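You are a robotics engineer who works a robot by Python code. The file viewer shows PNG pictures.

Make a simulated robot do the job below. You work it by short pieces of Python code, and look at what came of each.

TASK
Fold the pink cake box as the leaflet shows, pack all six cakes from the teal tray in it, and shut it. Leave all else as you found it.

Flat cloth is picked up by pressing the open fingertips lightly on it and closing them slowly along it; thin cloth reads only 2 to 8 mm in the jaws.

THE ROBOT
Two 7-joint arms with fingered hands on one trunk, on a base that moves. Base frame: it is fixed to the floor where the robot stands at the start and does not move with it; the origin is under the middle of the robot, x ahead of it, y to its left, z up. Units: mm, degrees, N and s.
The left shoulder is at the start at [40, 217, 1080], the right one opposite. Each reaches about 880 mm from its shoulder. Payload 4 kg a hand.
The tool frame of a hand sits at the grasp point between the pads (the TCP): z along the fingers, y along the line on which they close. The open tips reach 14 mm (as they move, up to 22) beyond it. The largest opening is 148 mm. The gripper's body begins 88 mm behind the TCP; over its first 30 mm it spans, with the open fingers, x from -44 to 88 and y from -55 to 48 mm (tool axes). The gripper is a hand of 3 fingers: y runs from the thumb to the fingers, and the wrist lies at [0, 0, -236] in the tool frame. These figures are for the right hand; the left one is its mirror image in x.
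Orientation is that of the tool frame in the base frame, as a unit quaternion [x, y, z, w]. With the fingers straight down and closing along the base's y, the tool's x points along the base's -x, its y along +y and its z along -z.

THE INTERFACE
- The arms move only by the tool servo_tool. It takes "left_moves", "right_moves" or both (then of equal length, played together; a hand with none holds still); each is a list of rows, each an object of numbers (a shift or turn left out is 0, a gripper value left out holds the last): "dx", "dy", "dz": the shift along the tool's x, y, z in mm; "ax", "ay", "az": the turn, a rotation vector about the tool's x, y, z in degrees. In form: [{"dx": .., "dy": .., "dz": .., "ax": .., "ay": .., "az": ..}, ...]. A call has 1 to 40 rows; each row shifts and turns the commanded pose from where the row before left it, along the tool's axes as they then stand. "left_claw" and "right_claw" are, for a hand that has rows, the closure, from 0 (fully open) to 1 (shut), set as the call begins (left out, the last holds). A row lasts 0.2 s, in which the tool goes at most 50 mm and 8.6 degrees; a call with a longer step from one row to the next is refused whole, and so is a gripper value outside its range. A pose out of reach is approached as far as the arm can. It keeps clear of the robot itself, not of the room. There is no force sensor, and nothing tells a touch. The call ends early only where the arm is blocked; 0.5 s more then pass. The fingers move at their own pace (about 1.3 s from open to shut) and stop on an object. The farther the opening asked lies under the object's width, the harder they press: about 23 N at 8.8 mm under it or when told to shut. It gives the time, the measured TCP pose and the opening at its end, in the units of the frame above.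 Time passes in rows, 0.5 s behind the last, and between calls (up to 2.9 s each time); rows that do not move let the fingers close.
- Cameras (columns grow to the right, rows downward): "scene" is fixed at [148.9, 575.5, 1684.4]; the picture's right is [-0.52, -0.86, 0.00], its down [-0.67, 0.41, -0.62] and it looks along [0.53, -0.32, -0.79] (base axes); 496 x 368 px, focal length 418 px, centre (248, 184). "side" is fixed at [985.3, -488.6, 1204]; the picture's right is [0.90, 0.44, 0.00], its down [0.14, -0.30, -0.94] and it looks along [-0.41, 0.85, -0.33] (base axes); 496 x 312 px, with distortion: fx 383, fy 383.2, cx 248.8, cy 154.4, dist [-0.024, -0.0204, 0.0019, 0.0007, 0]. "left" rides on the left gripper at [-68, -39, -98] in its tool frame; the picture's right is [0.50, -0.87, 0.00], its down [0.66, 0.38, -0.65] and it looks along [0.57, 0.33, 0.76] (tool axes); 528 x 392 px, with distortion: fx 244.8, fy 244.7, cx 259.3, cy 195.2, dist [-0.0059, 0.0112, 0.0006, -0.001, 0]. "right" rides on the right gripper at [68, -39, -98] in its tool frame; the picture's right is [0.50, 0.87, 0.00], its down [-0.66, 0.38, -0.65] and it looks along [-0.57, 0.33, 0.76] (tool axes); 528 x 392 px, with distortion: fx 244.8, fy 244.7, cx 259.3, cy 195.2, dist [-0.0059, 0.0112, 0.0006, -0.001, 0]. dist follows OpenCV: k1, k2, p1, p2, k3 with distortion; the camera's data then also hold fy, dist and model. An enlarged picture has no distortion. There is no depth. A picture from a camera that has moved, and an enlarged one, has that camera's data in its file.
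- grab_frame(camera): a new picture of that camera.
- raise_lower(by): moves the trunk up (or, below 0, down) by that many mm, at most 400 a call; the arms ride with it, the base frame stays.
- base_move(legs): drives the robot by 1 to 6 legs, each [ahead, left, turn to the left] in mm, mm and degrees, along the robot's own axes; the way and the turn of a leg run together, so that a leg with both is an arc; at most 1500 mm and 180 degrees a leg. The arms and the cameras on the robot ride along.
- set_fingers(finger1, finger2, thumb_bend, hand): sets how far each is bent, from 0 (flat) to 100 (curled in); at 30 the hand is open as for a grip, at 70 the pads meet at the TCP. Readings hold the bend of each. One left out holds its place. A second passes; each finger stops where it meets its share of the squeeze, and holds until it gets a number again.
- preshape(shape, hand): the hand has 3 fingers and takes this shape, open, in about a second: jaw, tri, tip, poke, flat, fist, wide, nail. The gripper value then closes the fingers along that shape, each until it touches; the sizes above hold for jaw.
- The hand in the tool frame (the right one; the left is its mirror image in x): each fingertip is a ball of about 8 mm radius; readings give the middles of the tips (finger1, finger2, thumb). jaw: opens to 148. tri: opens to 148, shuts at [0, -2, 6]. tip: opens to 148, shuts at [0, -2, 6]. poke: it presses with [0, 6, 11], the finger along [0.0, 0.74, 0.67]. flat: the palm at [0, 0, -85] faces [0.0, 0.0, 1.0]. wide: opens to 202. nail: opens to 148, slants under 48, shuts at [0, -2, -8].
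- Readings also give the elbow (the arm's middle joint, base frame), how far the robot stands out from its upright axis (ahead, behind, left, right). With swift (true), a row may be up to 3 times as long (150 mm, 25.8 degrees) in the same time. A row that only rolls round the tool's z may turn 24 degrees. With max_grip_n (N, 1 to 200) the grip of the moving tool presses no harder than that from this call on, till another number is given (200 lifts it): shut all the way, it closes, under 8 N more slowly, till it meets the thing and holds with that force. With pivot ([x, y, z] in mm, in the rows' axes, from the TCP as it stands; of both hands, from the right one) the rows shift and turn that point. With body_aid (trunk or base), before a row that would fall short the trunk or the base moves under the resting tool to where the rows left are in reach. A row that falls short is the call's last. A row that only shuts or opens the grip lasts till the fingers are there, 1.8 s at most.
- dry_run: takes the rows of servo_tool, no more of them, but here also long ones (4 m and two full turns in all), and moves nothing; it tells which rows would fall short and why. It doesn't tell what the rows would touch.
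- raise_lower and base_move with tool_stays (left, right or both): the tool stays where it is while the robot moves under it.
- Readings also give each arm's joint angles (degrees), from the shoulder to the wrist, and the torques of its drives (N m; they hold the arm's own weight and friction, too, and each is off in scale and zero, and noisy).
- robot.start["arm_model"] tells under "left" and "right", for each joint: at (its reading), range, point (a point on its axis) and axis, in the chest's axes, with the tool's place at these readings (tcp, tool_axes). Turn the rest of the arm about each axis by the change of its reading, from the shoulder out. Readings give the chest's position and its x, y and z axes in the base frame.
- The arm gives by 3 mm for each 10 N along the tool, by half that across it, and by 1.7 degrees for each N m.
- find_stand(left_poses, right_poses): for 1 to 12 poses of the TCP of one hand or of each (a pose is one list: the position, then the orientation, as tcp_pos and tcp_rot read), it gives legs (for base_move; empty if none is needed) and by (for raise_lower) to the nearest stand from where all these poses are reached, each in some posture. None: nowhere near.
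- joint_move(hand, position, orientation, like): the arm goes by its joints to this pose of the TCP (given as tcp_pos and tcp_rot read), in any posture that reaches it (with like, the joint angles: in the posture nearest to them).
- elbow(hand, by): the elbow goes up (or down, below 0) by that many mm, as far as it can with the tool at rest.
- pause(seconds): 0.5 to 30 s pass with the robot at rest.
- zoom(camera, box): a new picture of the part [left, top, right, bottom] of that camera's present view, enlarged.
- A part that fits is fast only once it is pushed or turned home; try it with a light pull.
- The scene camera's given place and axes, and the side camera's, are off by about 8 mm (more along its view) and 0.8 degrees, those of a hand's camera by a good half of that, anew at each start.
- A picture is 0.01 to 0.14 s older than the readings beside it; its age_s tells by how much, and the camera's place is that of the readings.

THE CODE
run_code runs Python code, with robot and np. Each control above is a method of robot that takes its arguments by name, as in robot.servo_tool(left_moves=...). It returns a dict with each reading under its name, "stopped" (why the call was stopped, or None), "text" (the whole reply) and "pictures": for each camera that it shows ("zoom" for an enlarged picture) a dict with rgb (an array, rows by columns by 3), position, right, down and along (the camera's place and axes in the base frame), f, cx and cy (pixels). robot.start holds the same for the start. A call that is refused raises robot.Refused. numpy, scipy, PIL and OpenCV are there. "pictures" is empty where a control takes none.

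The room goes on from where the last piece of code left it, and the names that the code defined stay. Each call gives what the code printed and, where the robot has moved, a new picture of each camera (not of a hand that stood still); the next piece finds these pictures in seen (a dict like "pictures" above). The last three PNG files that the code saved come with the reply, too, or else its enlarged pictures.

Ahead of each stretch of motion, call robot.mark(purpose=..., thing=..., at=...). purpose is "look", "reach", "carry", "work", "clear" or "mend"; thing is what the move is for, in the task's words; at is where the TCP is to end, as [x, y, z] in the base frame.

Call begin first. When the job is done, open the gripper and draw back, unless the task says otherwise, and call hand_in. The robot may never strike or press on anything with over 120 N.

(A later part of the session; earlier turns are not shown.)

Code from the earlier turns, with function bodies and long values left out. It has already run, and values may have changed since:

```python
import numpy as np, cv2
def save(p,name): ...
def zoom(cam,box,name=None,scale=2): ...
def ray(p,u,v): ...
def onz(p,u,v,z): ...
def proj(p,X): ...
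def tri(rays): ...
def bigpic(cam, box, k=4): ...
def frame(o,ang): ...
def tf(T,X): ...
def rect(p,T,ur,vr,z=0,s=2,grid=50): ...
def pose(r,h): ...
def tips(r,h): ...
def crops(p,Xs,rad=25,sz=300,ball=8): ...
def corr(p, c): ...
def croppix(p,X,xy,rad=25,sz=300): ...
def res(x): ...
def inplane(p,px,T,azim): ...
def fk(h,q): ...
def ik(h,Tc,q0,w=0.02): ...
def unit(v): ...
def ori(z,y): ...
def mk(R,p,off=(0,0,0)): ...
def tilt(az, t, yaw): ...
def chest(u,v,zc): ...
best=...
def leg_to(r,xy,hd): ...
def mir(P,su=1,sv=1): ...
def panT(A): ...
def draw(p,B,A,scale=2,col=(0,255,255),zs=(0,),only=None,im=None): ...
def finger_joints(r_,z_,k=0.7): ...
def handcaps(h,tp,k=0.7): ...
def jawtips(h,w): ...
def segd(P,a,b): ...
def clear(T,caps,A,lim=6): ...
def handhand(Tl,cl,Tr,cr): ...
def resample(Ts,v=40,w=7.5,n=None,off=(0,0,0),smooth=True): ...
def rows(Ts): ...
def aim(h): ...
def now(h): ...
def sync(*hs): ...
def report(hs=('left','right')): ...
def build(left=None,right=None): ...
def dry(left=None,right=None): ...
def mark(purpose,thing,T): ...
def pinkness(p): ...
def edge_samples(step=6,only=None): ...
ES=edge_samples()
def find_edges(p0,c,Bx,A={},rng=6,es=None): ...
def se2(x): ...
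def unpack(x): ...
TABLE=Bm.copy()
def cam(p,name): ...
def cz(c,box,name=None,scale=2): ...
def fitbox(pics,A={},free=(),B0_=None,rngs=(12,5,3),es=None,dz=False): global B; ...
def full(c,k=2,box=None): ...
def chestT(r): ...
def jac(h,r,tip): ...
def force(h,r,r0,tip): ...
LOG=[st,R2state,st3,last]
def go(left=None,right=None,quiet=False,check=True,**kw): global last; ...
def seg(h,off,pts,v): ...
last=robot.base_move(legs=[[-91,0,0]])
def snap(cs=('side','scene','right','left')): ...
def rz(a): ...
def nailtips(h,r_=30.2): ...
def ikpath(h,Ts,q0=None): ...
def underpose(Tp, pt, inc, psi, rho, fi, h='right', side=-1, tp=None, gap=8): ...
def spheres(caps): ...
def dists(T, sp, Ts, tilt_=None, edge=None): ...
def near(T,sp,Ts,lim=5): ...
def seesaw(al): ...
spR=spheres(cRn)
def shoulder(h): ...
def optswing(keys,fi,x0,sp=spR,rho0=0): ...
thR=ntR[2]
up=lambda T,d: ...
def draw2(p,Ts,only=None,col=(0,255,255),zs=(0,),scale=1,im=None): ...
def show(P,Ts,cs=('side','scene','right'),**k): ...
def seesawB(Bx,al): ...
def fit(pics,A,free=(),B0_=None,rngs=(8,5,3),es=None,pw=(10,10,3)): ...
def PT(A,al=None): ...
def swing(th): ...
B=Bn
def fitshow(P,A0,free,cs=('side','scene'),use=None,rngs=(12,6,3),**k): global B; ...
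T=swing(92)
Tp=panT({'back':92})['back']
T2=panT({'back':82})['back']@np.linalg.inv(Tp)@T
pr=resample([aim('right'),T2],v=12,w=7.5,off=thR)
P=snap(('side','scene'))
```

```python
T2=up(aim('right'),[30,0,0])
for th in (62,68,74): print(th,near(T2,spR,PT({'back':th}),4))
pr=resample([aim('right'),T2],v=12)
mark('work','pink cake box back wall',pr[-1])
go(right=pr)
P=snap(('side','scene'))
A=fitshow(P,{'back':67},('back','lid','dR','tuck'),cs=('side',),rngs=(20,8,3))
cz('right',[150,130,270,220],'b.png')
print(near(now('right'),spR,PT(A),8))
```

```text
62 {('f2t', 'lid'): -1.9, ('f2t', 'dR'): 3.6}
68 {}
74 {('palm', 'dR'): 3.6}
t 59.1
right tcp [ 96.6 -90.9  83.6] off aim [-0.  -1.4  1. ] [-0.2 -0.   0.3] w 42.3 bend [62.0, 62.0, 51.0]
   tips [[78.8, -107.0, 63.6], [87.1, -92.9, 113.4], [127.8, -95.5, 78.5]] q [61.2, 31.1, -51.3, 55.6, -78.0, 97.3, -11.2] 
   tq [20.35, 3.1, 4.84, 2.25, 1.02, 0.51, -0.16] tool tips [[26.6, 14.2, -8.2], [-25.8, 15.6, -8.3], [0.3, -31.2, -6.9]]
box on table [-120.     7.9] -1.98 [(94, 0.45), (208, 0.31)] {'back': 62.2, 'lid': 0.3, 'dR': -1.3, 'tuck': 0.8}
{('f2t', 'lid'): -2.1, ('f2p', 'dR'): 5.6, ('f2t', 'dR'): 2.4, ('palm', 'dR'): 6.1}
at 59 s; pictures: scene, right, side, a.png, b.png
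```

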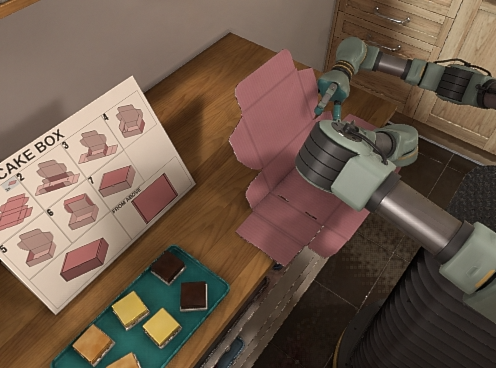

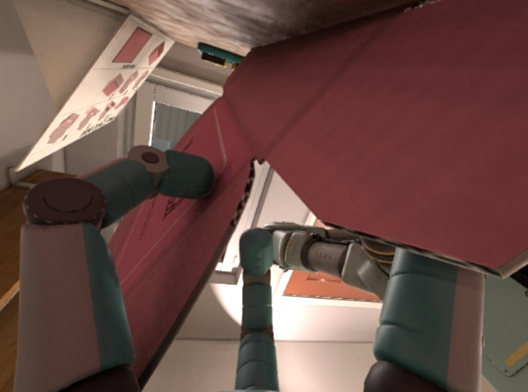

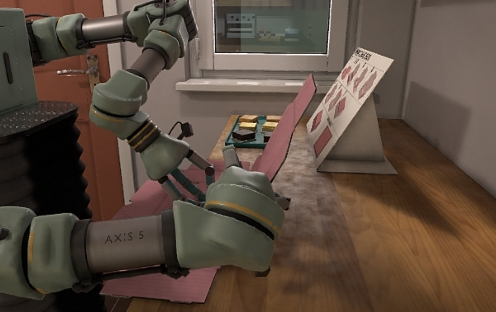

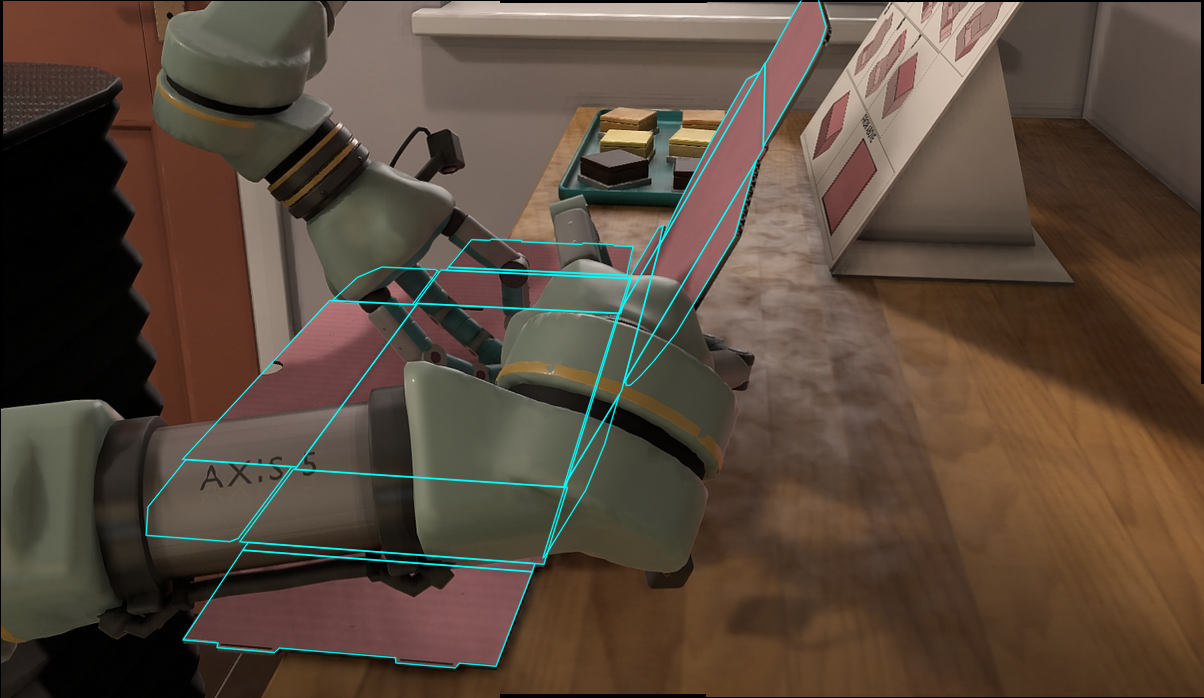

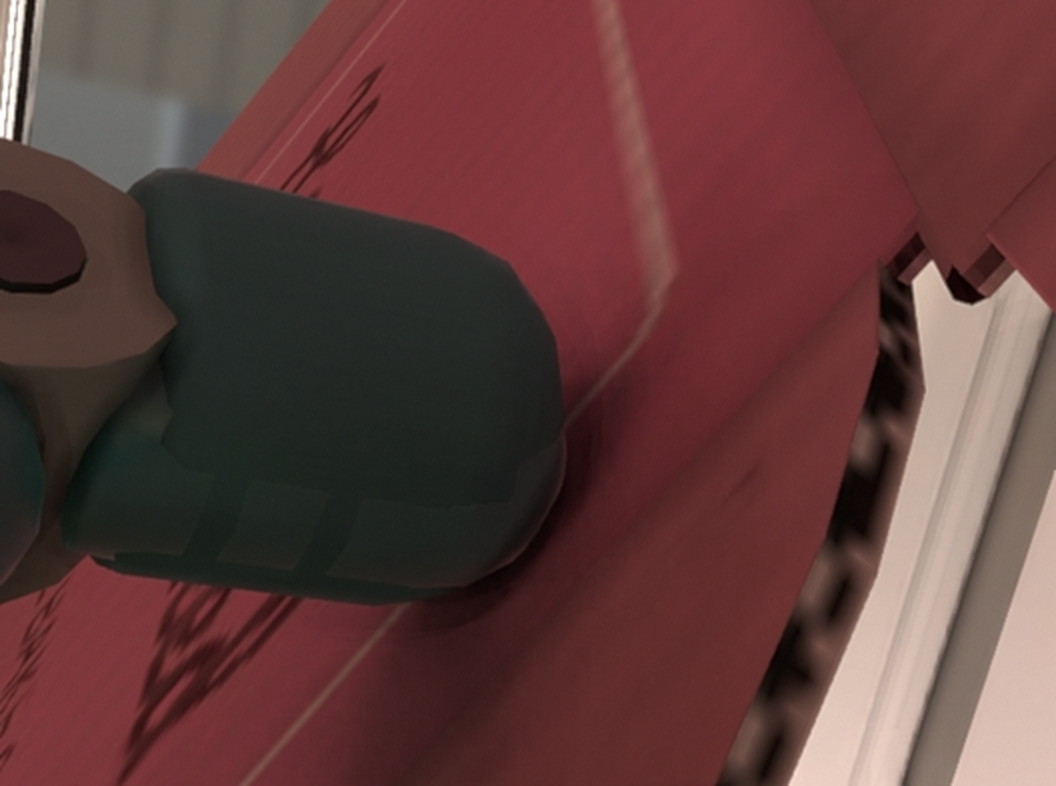

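```python
T0=aim('right'); T1=up(T0,[22,-25,-2]); T2=up(T0,[35,-105,0])
pr=resample([T0,T1,T2],v=[14,25])
for T in pr: print(near(T,spR,PT({'back':54}),2),near(T,spR,PT({'back':61}),2))
mark('clear','pink cake box back wall',pr[-1])
go(right=pr)
P=snap(('side','scene'))
best=None
for th in (30,38,46,54,60):
    n_=sum(len(find_edges(p,np.zeros(6),B,{'back':th},5,[e for e in ES if e[0] in('lid','tuck','dL','dR')])) for p in P.values()); print(th,n_)
    if best is None or n_>best[0]: best=(n_,th)
A=fitshow(P,{'back':best[1]},('back','lid','dR','tuck'),cs=('side',),rngs=(20,8,3))
```

```text
{('f2m', 'lid'): -2.4, ('f2t', 'lid'): -9.3, ('f2p', 'dR'): -7.4, ('f2m', 'dR'): -2.3, ('f2t', 'dR'): -3.5} {('f2t', 'lid'): -3.7}
{('f2t', 'lid'): -6.3, ('f2t', 'dR'): -4.6} {}
{('f2t', 'dR'): 0.9} {}
{} {('f0m', 'eBR'): 0.0, ('f0t', 'eBR'): -1.1}
{} {('f0m', 'eBR'): -4.1, ('f0t', 'eBR'): -3.5}
{} {}
{} {}
Traceback (most recent call last):
  File "code54", line 6, in <module>
    go(right=pr)
    ~~^^^^^^^^^^
  File "code23", line 10, in go
    if 'every row is in reach' not in d['text']: raise RuntimeError('not moved: '+d['text'][:900])
                                                 ^^^^^^^^^^^^^^^^^^^^^^^^^^^^^^^^^^^^^^^^^^^^^^^^^
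RuntimeError: not moved: right hand would fall short: row 5, 6 (row 5: the arm is stretched; short by 10.0 mm and 0.0 degrees; the last pose is in reach with the trunk moved by -100.0 mm; with body_aid the robot looks for a place from which the rows are in reach)
right fingertips at the last pose, as now bent (base frame): [[787.0, -94.0, 930.0], [792.0, -78.0, 979.0], [831.0, -68.0, 944.0]]
at 59 s; pictures: scene, side
```

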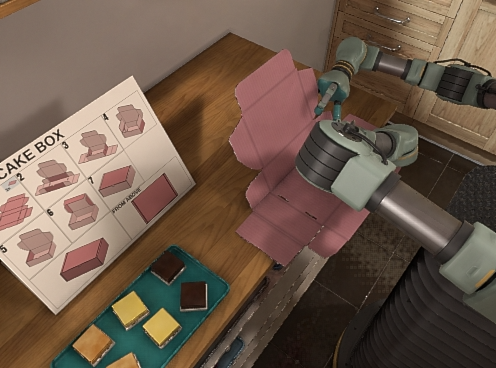

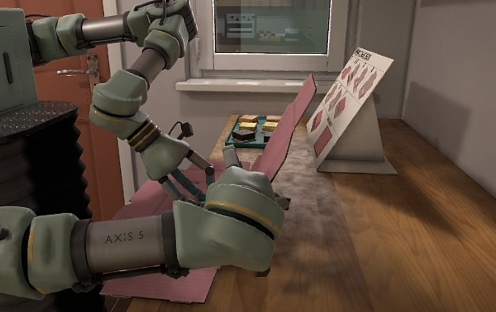

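```python
keys2=[({'back':66},0,200,8),({'back':85},0,205,8),({'back':105},0,205,8),({'back':120},0,210,8),({'back':135},0,215,8),({'back':150},0,220,8)]
X2,Ts2,TsL2,c=optswing(keys2,2,[[195,-96,-3,8,-5],[200,-96,-3,5,-5],[205,-96,-3,5,-5],[210,-96,-3,5,-5],[220,-96,-5,5,-5],[235,-96,-8,5,-10]],rho0=0); print(c); print(X2)
for T,Tp in zip(Ts2,TsL2): print(near(T,spR,Tp,5),tf(T,[0,0,-236]).round(0))
print(ikpath('right',Ts2))
Tn=now('right'); Tl=np.linalg.inv(panT({'back':62})['back'])@Tn; print(tf(Tl,thR),Tl[:3,:3])
tl=jawtips('left',70); midL=tl[:2].mean(0); spL=spheres(handcaps('left',tl))
RV=tilt(0,0,-90); H1=mk(RV,[22,217,8],midL)
for th in (62,100,120,135,150): print(th,near(H1,spL,PT({'back':th}),10))
print(ikpath('left',[H1]), tf(np.linalg.inv(TABLE)@B@H1,[[-68,-39,-98],tl[2]]))
```

```text
0.934160672210944
[[203.04 -94.99  -3.88   7.96  -0.44]
 [205.08 -95.    -6.06   8.6   -0.53]
 [207.17 -95.    -8.48   9.58  -0.85]
 [210.65 -95.   -11.23  10.94  -1.54]
 [214.55 -95.   -14.44  12.75  -2.92]
 [218.17 -95.   -18.22  15.06  -5.59]]
{('f2t', 'lid'): -0.0} [ 136. -322.  145.]
{('f2t', 'lid'): -0.0} [  94. -322.  161.]
{('f2t', 'lid'): -0.0} [  45. -322.  165.]
{('f2t', 'lid'): -0.0} [   8. -320.  164.]
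{('f2t', 'lid'): -0.0} [ -30. -318.  157.]
{('f2t', 'lid'): -0.0} [ -69. -314.  143.]
[[ 63.  28. -49.  49. -73. 101.  -4.   0.]
 [ 56.  35. -44.  68. -73.  92. -10.   0.]
 [ 49.  40. -40.  84. -76.  85. -19.   0.]
 [ 44.  43. -39.  94. -78.  80. -28.   0.]
 [ 39.  47. -38. 103. -83.  74. -36.   0.]
 [ 33.  50. -37. 111. -89.  66. -45.   0.]]
[171.17 -96.68  -8.43] [[-0.92 -0.27 -0.28]
 [-0.27 -0.07  0.96]
 [-0.28  0.96 -0.01]]
62 {('f0t', 'iL'): 0.0, ('f1t', 'iL'): 0.0, ('f0t', 'table'): 3.0, ('f1t', 'table'): 3.0, ('f2t', 'table'): 3.0}
100 {('f0t', 'iL'): 0.0, ('f1t', 'iL'): 0.0, ('f0t', 'table'): 3.0, ('f1t', 'table'): 3.0, ('f2t', 'table'): 3.0}
120 {('f0t', 'iL'): 0.0, ('f1t', 'iL'): 0.0, ('f0t', 'table'): 3.0, ('f1t', 'table'): 3.0, ('f2t', 'table'): 3.0}
135 {('f0t', 'iL'): 0.0, ('f1t', 'iL'): 0.0, ('f0t', 'table'): 3.0, ('f1t', 'table'): 3.0, ('f2t', 'table'): 3.0}
150 {('f0t', 'iL'): 0.0, ('f1t', 'iL'): 0.0, ('f0t', 'table'): 3.0, ('f1t', 'table'): 3.0, ('f2t', 'table'): 3.0}
[[  90.   40.  -96.   93. -121.  100.  110.    0.]] [[-156.42  286.79  112.  ]
 [ -88.33  288.44    8.  ]]
at 59 s; pictures: none, as the robot has not moved
```

```python
aL=aim('left')
pl=resample([aL,up(now('left'),[-2,0,30]),mk(tilt(185,18,235),[5,150,60],midL),mk(RV,[22,217,30],midL),mk(RV,[22,217,14],midL)],v=[20,40,30,10],off=midL)
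mark('reach','pink cake box',pl[-1])
go(left=pl[:3],quiet=True)
go(left=pl[2:],left_claw=0.52); sync('left'); lfree=last
midL=np.array(last['left_fingertips'])[:2].mean(0)
go(left=resample([aim('left'),mk(RV,[22,217,1.0],midL)],v=4,off=midL))
print(force('left',last,lfree,midL))
P=snap(('side','scene'))
A=fitshow(P,{'back':62},('back','lid','dR','tuck'),cs=('side',))
```

```text
t 63.8
left tcp [ 21.1 237.   22. ] off aim [-0.9 -1.5  2. ] [ 0.1 -0.2  0.2] w 70.8 bend [51.0, 51.0, 51.0]
   tips [[-15.6, 214.6, 15.5], [58.8, 215.3, 16.9], [20.6, 281.3, 16.1]] q [92.4, 40.2, -97.9, 95.6, -120.2, 100.3, 112.4] 
   tq [16.06, -0.89, 7.1, -0.96, -0.09, 0.04, -0.06] tool tips [[-36.8, 22.3, 6.3], [37.6, 21.8, 5.2], [-0.4, -44.3, 6.0]]
t 65.2
left tcp [ 22.4 239.3  13. ] off aim [0.8 0.3 6.3] [-0.2  0.   0. ] w 71.8 bend [51.0, 51.0, 51.0]
   tips [[-14.8, 217.3, 8.5], [59.4, 217.7, 7.8], [22.0, 283.6, 6.8]] q [91.1, 40.2, -97.8, 94.4, -120.1, 99.1, 111.6] 
   tq [10.92, 0.44, 3.72, -1.25, -0.55, 0.03, -0.09] tool tips [[-37.2, 22.0, 4.6], [37.0, 21.6, 5.3], [-0.4, -44.3, 6.0]]
(array([-0.93, -1.38, 10.47]), array([-0.3,  0.7,  0.1,  0.2,  0. , -0. , -0. ]))
box on table [-132.3   10.9] -5.47 [(80, 0.28), (215, 0.26)] {'back': 54.3, 'lid': -1.0, 'dR': -1.1, 'tuck': 0.9}
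at 65 s; pictures: scene, left, side, a.png
```

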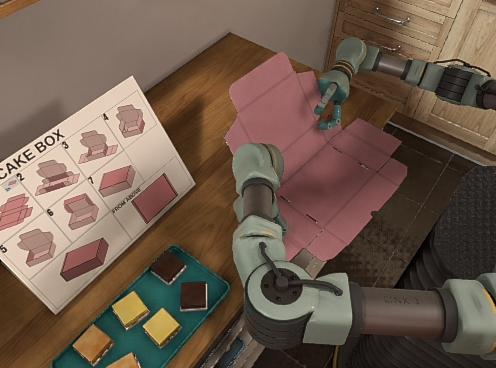

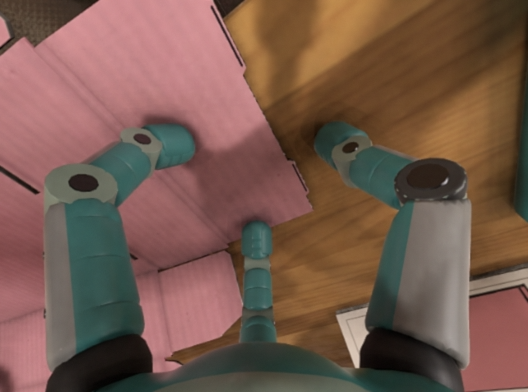

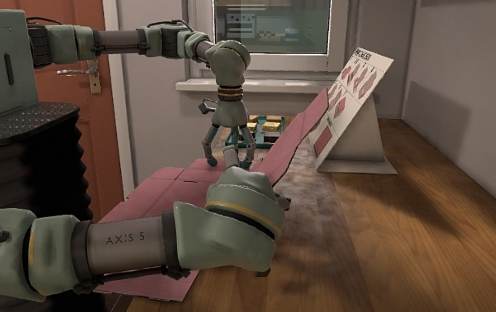

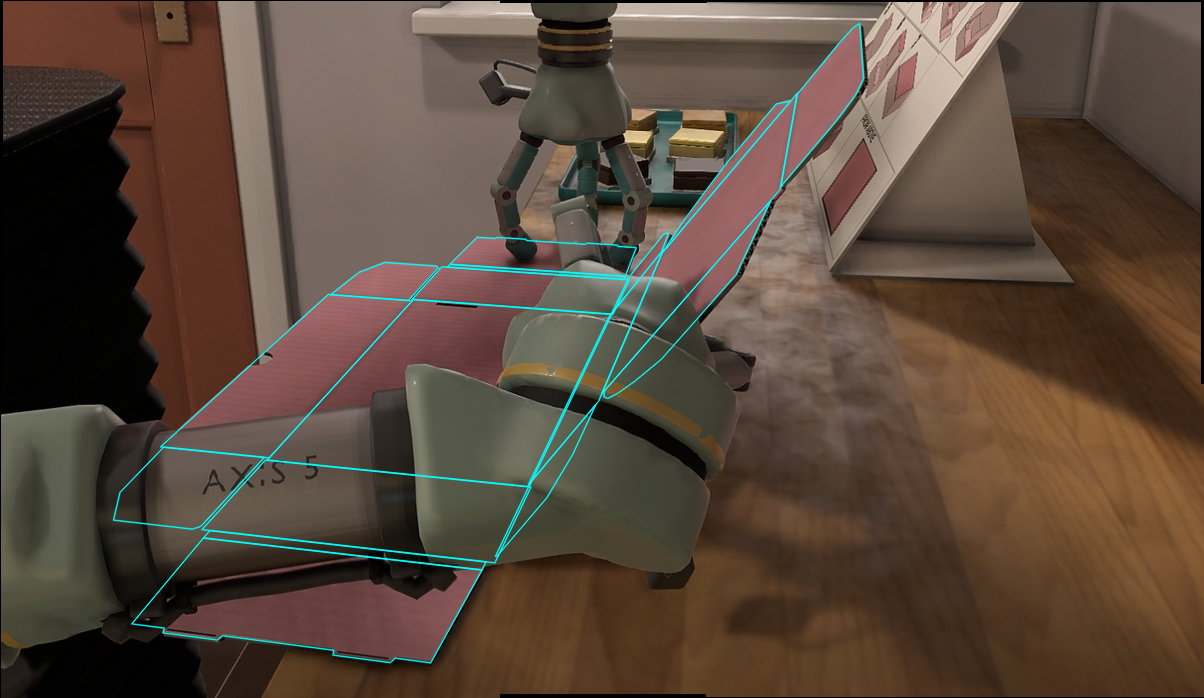

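```python
report()
th2=np.array([k[0]['back'] for k in keys2],float)
def swing2(th):
    k=[np.interp(th,th2,X2[:,i]) for i in range(5)]; return underpose(panT({'back':th})['back'],k[:2],*k[2:],2)
sync('right')
Tl=np.linalg.inv(panT({'back':54})['back'])@aim('right'); print(tf(Tl,thR))
tt=[68,80,92,104,116,128,138,147]
wp=[aim('right')]+[swing2(t) for t in tt]
print([ {k:v for k,v in near(T,spR,PT({'back':t-2}),3).items() if k[0]!='f2t'} for T,t in zip(wp[1:],tt)])
print([near(now('left'),spL,PT({'back':t}),8) for t in (100,125,147)])
pr=resample(wp,v=20,w=7.5,off=thR); pr=[pr[0]]+pr
pl=resample([aim('left'),up(aim('left'),[0,0,-7])],v=4)
dry(pl,pr)
mark('work','pink cake box back wall',pr[-1])
go(pl,pr)
print(force('left',last,lfree,midL))
P=snap(('side','scene'))
A=fitshow(P,{'back':142},('back','lid','dR','dL','tuck'),rngs=(20,8,3))
```

```text
left tcp [ 20.4 238.4  13. ] off aim [0.8 0.3 6.3] [-0.2  0.   0. ] w 71.8 bend [51.0, 51.0, 51.0]
   tips [[-15.4, 214.2, 8.5], [58.6, 219.1, 7.8], [17.2, 282.6, 6.8]] q [91.1, 40.2, -97.8, 94.4, -120.1, 99.1, 111.6] 
   tq [10.92, 0.44, 3.72, -1.25, -0.55, 0.03, -0.09] tool tips [[-37.2, 22.0, 4.6], [37.0, 21.6, 5.3], [-0.4, -44.3, 6.0]]
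right tcp [116.7 -86.2  82.4] off aim [ 2.5 -0.9 -0.2] [-0.3  0.1  0.3] w 42.8 bend [62.0, 62.0, 51.0]
   tips [[99.9, -103.4, 62.5], [107.5, -88.7, 112.2], [147.1, -90.0, 78.4]] q [61.3, 31.3, -51.2, 56.2, -77.9, 97.2, -10.7] 
   tq [20.03, 3.2, 5.29, 2.35, 1.09, 0.37, -0.13] tool tips [[26.6, 14.2, -8.2], [-25.8, 15.6, -8.3], [-0.3, -29.8, -8.0]]
[182.32 -90.03 -12.56]
[{}, {}, {}, {}, {}, {}, {}, {}]
[{('f0t', 'iL'): -0.9, ('f1t', 'iL'): -0.9, ('f0t', 'table'): 2.1, ('f1t', 'table'): 2.1, ('f2t', 'table'): 1.8}, {('f0t', 'iL'): -0.9, ('f1t', 'iL'): -0.9, ('f0t', 'table'): 2.1, ('f1t', 'table'): 2.1, ('f2t', 'table'): 1.8}, {('f0t', 'iL'): -0.9, ('f1t', 'iL'): -0.9, ('f0t', 'table'): 2.1, ('f1t', 'table'): 2.1, ('f2t', 'table'): 1.8}]
14 rows: every row is in reach
left fingertips at the last pose, as now bent (base frame): [[521.0, 267.0, 858.0], [592.0, 292.0, 858.0], [535.0, 342.0, 857.0]]
right fingertips at the last pose, as now bent (base frame): [[590.0, -54.0, 901.0], [544.0, -55.0, 925.0], [585.0, -35.0, 949.0]]
t 68.7
left tcp [ 19.4 238.3  13.3] off aim [-0.2  0.2 13.6] [-1.1  0.1  0. ] w 71.3 bend [51.0, 51.0, 51.0]
   tips [[-17.4, 215.0, 8.1], [58.5, 218.8, 8.4], [16.2, 282.4, 6.4]] q [90.3, 40.2, -97.4, 93.3, -119.6, 98.4, 110.8] 
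   tq [5.4, -0.47, -0.07, -0.85, -1.23, -0.73, 0.08] tool tips [[-38.1, 20.9, 5.8], [37.9, 21.8, 5.2], [-0.4, -44.3, 6.0]]
right tcp [-53.9 -94.3  59.5] off aim [-1.4  2.8  3.3] [-0.  -0.5 -0.4] w 46.8 bend [62.0, 62.0, 50.0]
   tips [[-38.5, -112.4, 39.2], [-84.4, -100.8, 61.7], [-38.9, -91.4, 87.1]] q [30.5, 51.8, -36.3, 118.2, -91.3, 59.8, -32.9] 
   tq [9.95, 7.93, 4.0, 3.14, 0.64, 0.25, -0.21] tool tips [[26.6, 14.2, -8.2], [-25.8, 15.6, -8.3], [-0.2, -30.7, -7.2]]
(array([-4.7 ,  0.79, 24.91]), array([ 0.2,  1. , -0.1,  1. , -0.1, -0.1,  0. ]))
box on table [-134.5   11.8] -6.05 [(96, 0.49), (129, 0.38)] {'back': 137.2, 'lid': 13.7, 'dR': -1.0, 'dL': 0.5, 'tuck': -2.9}
at 69 s; pictures: scene, right, side, a.png, b.png
```

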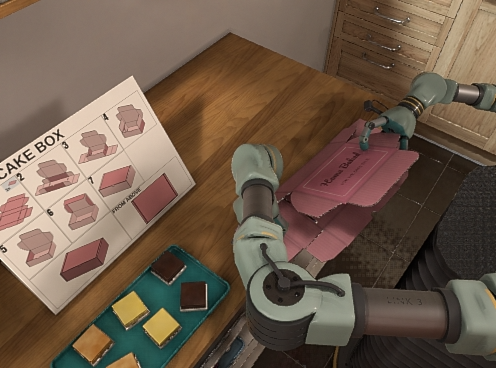

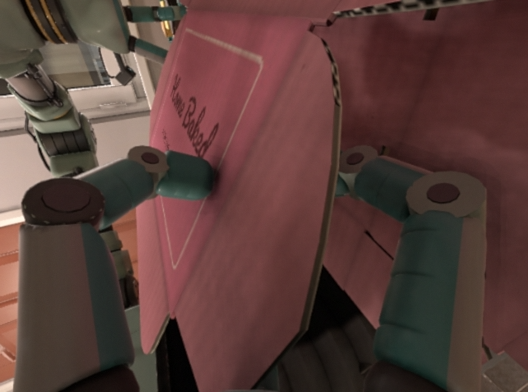

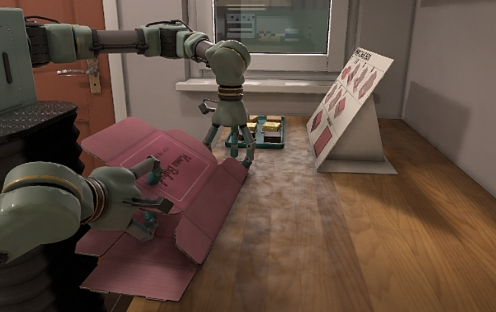

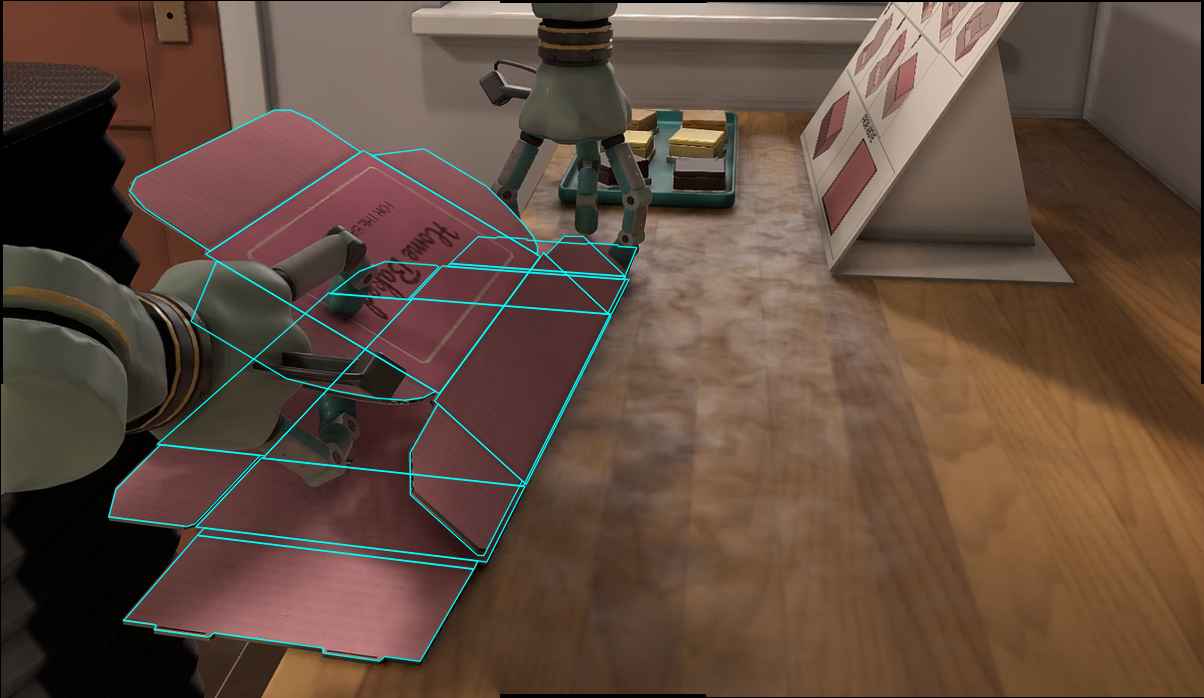

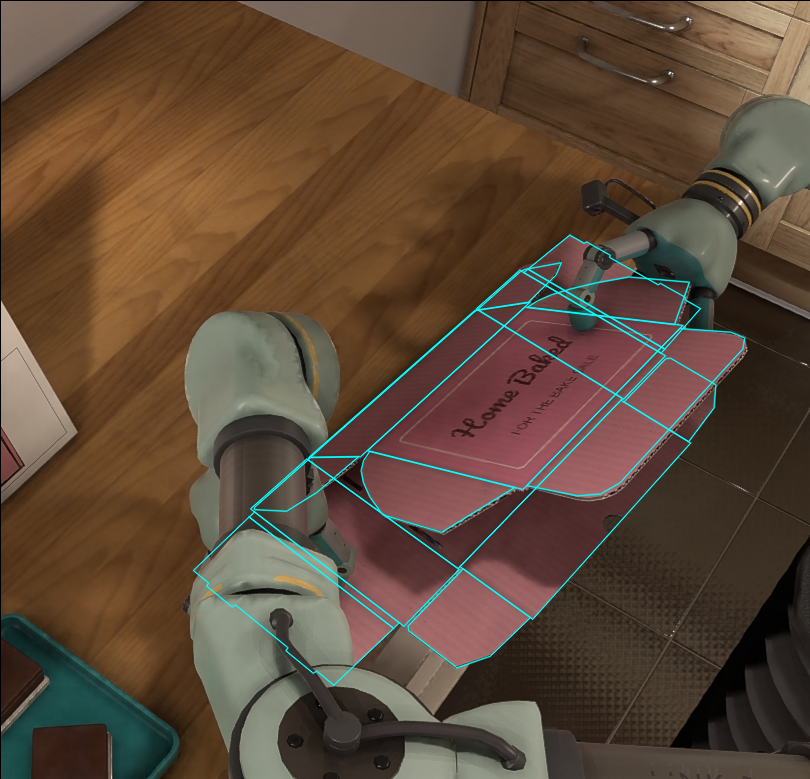

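```python
def ikq(h,T): return ikpath(h,[T])
wp=[aim('right')]+[swing2(t) for t in (135,122,110,98,88,80)]
pr=resample(wp,v=25,w=8,off=thR)
mark('work','pink cake box back wall',pr[-1])
go(right=pr)
P=snap(('side','scene'))
def scan(P,A,key,vals,only):
    es=[e for e in ES if e[0] in only]; sc=[sum(len(find_edges(p,np.zeros(6),B,dict(A,**{key:v}),3,es)) for p in P.values()) for v in vals]; print(key,list(zip(vals,sc))); return vals[int(np.argmax(sc))]
A=fitshow(P,{'back':78,'lid':4},('back','lid','dR','dL','tuck'),cs=('side',),rngs=(20,8,3))
cz('right',[150,130,330,265],'b.png')
print(near(now('right'),spR,PT(A),8))
```

```text
t 71.4
right tcp [ 77.3 -89.2 131.2] off aim [0.2 0.8 3.4] [0.1 0.  0.1] w 42.8 bend [62.0, 62.0, 51.0]
   tips [[60.1, -102.5, 108.8], [67.3, -95.2, 160.2], [107.7, -93.0, 126.3]] q [51.4, 37.9, -41.1, 77.5, -71.3, 83.8, 2.5] 
   tq [18.05, 4.2, 5.47, 2.35, 1.08, 0.19, -0.11] tool tips [[26.6, 14.2, -8.2], [-25.8, 15.6, -8.3], [0.4, -30.2, -6.8]]
box on table [-134.4   10.9] -6.09 [(46, 0.42), (188, 0.22)] {'back': 78.5, 'lid': 2.3, 'dR': 1.1, 'dL': 1.3, 'tuck': 1.5}
{('f2t', 'lid'): -1.3, ('f2t', 'dR'): 5.7, ('neck', 'dR'): 7.2}
at 71 s; pictures: scene, right, side, a.png, b.png
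```

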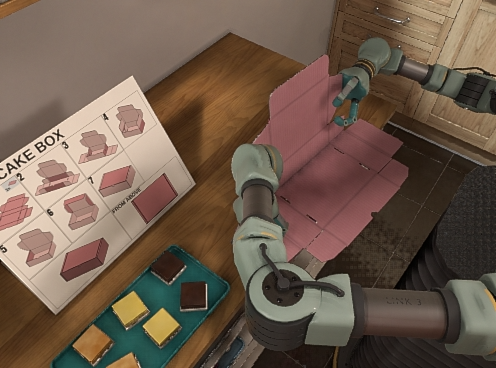

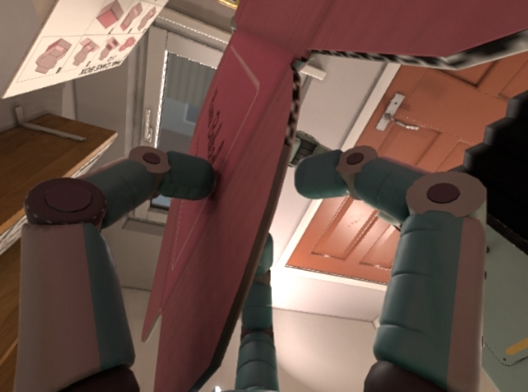

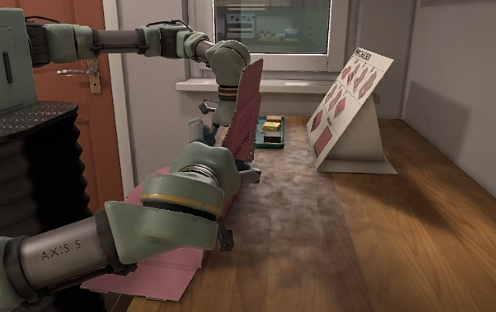

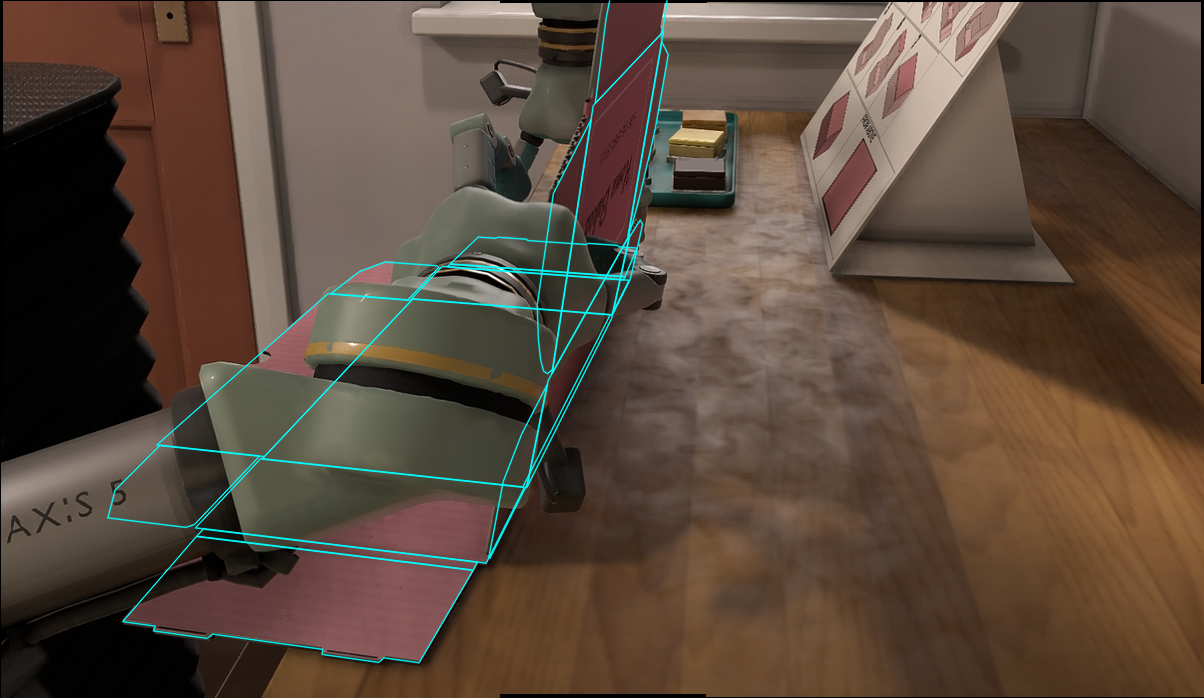

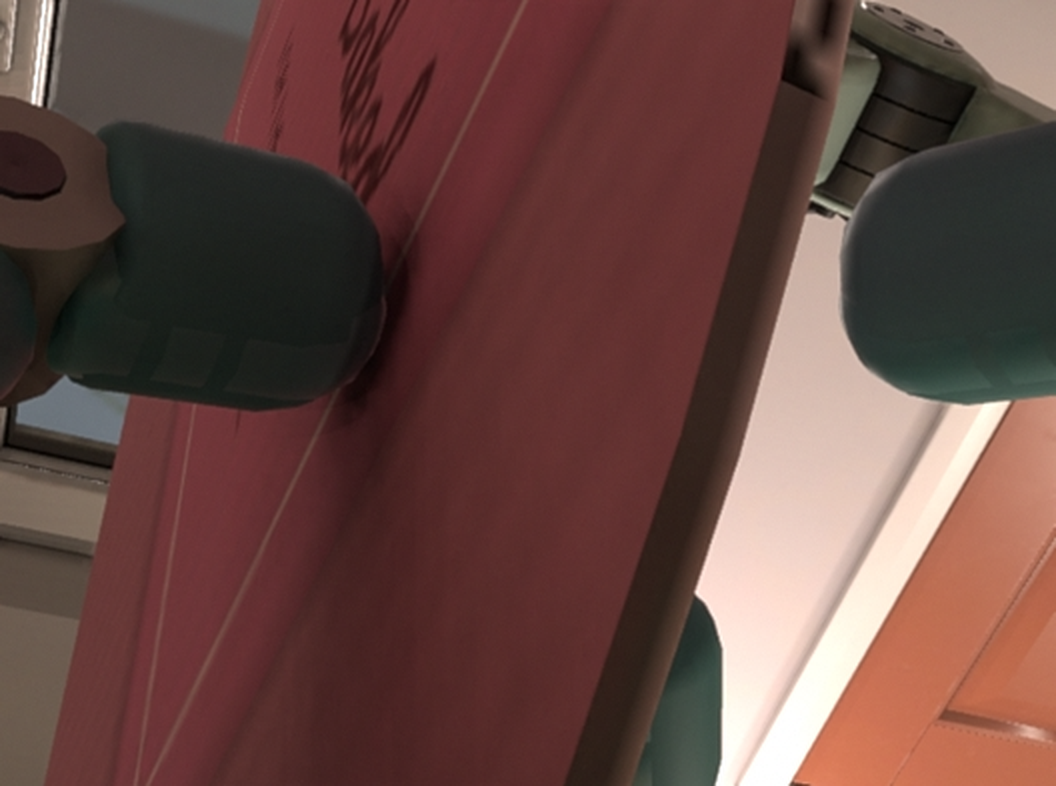

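```python
T0=aim('right'); T1=swing2(68); T2=up(T1,[14,-30,-8]); T3=up(T1,[16,-100,-10])
pr=resample([T0,T1,T2,T3],v=[20,20,30],off=thR)
for T in pr[2:]: print(near(T,spR,PT({'back':60}),1),near(T,spR,PT({'back':68}),1))
mark('clear','pink cake box back wall',pr[-1])
go(right=pr)
P=snap(('side','scene'))
b=scan(P,{'lid':1},'back',list(range(30,76,3)),('lid','tuck','dL','dR'))
A=fitshow(P,{'back':b,'lid':1},('back','lid','dR','dL','tuck'),cs=('side',))
```

```text
{('f2m', 'lid'): 1.0, ('f2t', 'lid'): -8.2, ('f2p', 'dR'): -1.6, ('f2m', 'dR'): 1.0, ('f2t', 'dR'): -3.4} {}
{('f2t', 'lid'): 0.0, ('f2t', 'dR'): -4.2} {}
{('f2t', 'dR'): -0.8} {}
{('f2t', 'dR'): 0.7} {}
{} {}
t 73.1
right tcp [ 117.1 -189.5  117.3] off aim [-2.5 -0.3  3.9] [-0.  -0.2 -0.5] w 42.8 bend [62.0, 62.0, 51.0]
   tips [[95.2, -202.1, 98.9], [112.9, -195.2, 147.8], [146.2, -195.7, 106.5]] q [58.7, 40.2, -47.0, 52.3, -71.1, 106.4, -10.1] 
   tq [18.14, 5.54, 4.74, 2.39, 0.98, 0.44, -0.17] tool tips [[26.6, 14.2, -8.2], [-25.8, 15.6, -8.3], [0.3, -30.6, -8.2]]
back [(30, 0), (33, 0), (36, 0), (39, 0), (42, 0), (45, 0), (48, 2), (51, 5), (54, 5), (57, 7), (60, 55), (63, 37), (66, 2), (69, 0), (72, 1), (75, 1)]
box on table [-134.4   11.1] -6.06 [(69, 0.71), (218, 0.27)] {'back': 61.4, 'lid': 0.9, 'dR': -0.3, 'dL': 0.4, 'tuck': 0.8}
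at 73 s; pictures: scene, right, side, a.png
```

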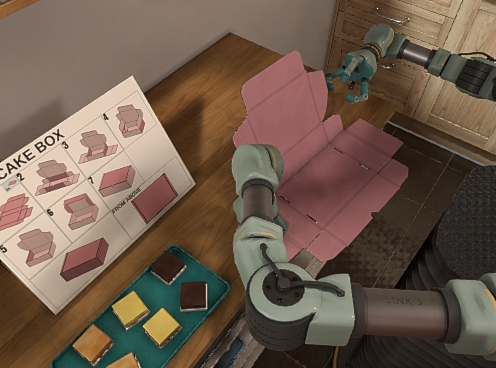

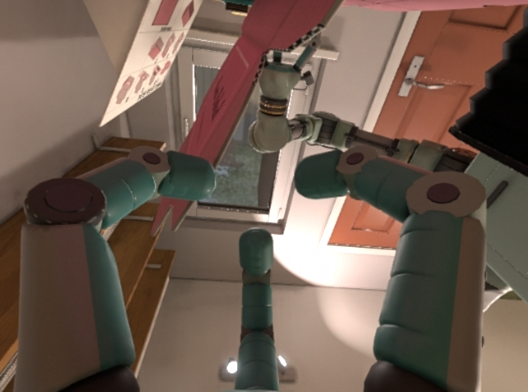

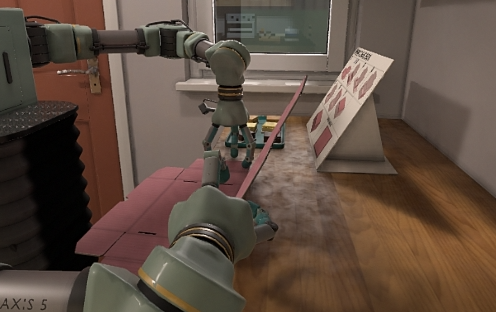

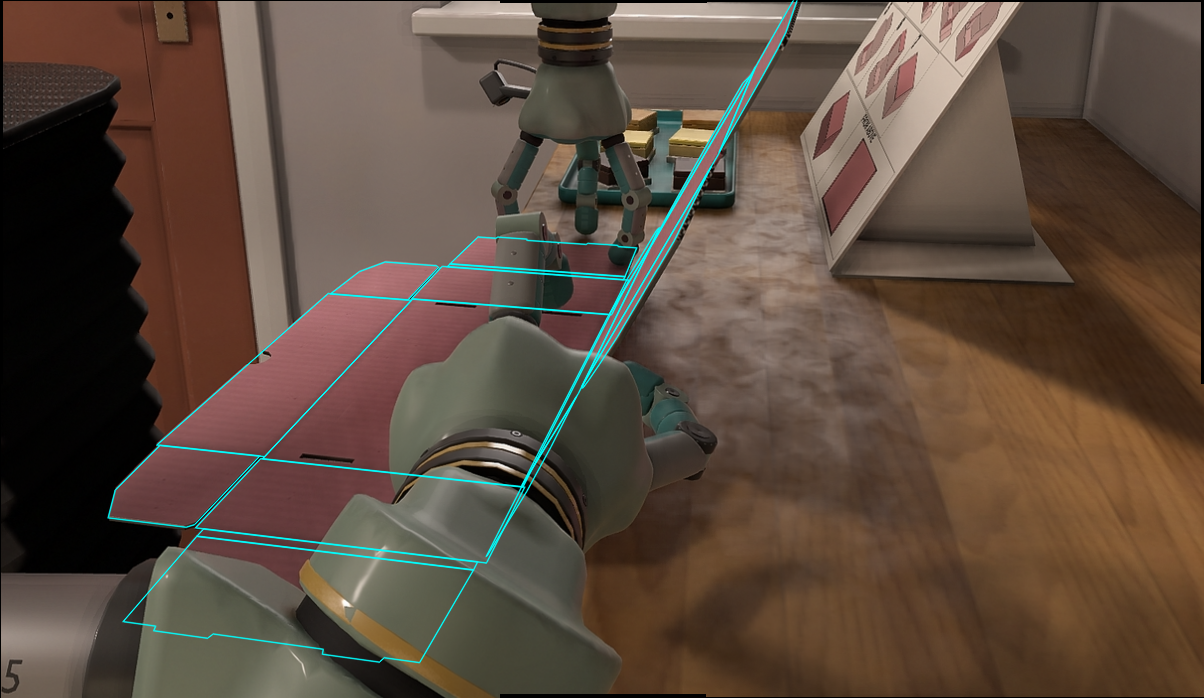

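```python
ST=dict(A); ST={'back':61.4,'lid':0.9}
robot.mark(purpose='reach',thing='pink cake box front wall',at=[float(x) for x in tf(B,[-150,-60,-10])])
last=robot.preshape(shape='poke',hand='right'); LOG.append(last); sync('right'); report(['right'])
cz('scene',[315,45,395,105],'a.png'); cz('right',[0,0,528,392],'b.png')
```

```text
right tcp [ 116.9 -189.6  117.1] off aim [0. 0. 0.] [0. 0. 0.] w 0.0 bend [78.0, 78.0, 93.0]
   tips [[108.0, -222.0, 109.4], [118.2, -217.9, 136.7], [113.8, -183.9, 117.7]] q [58.7, 40.3, -47.0, 52.4, -71.1, 106.3, -10.1] 
   tq [18.5, 5.33, 5.0, 2.34, 1.1, 0.29, -0.07] tool tips [[14.8, 7.6, -30.2], [-14.6, 8.1, -30.1], [-0.2, 2.7, 5.9]]
at 75 s; pictures: scene, right, side, a.png, b.png
```

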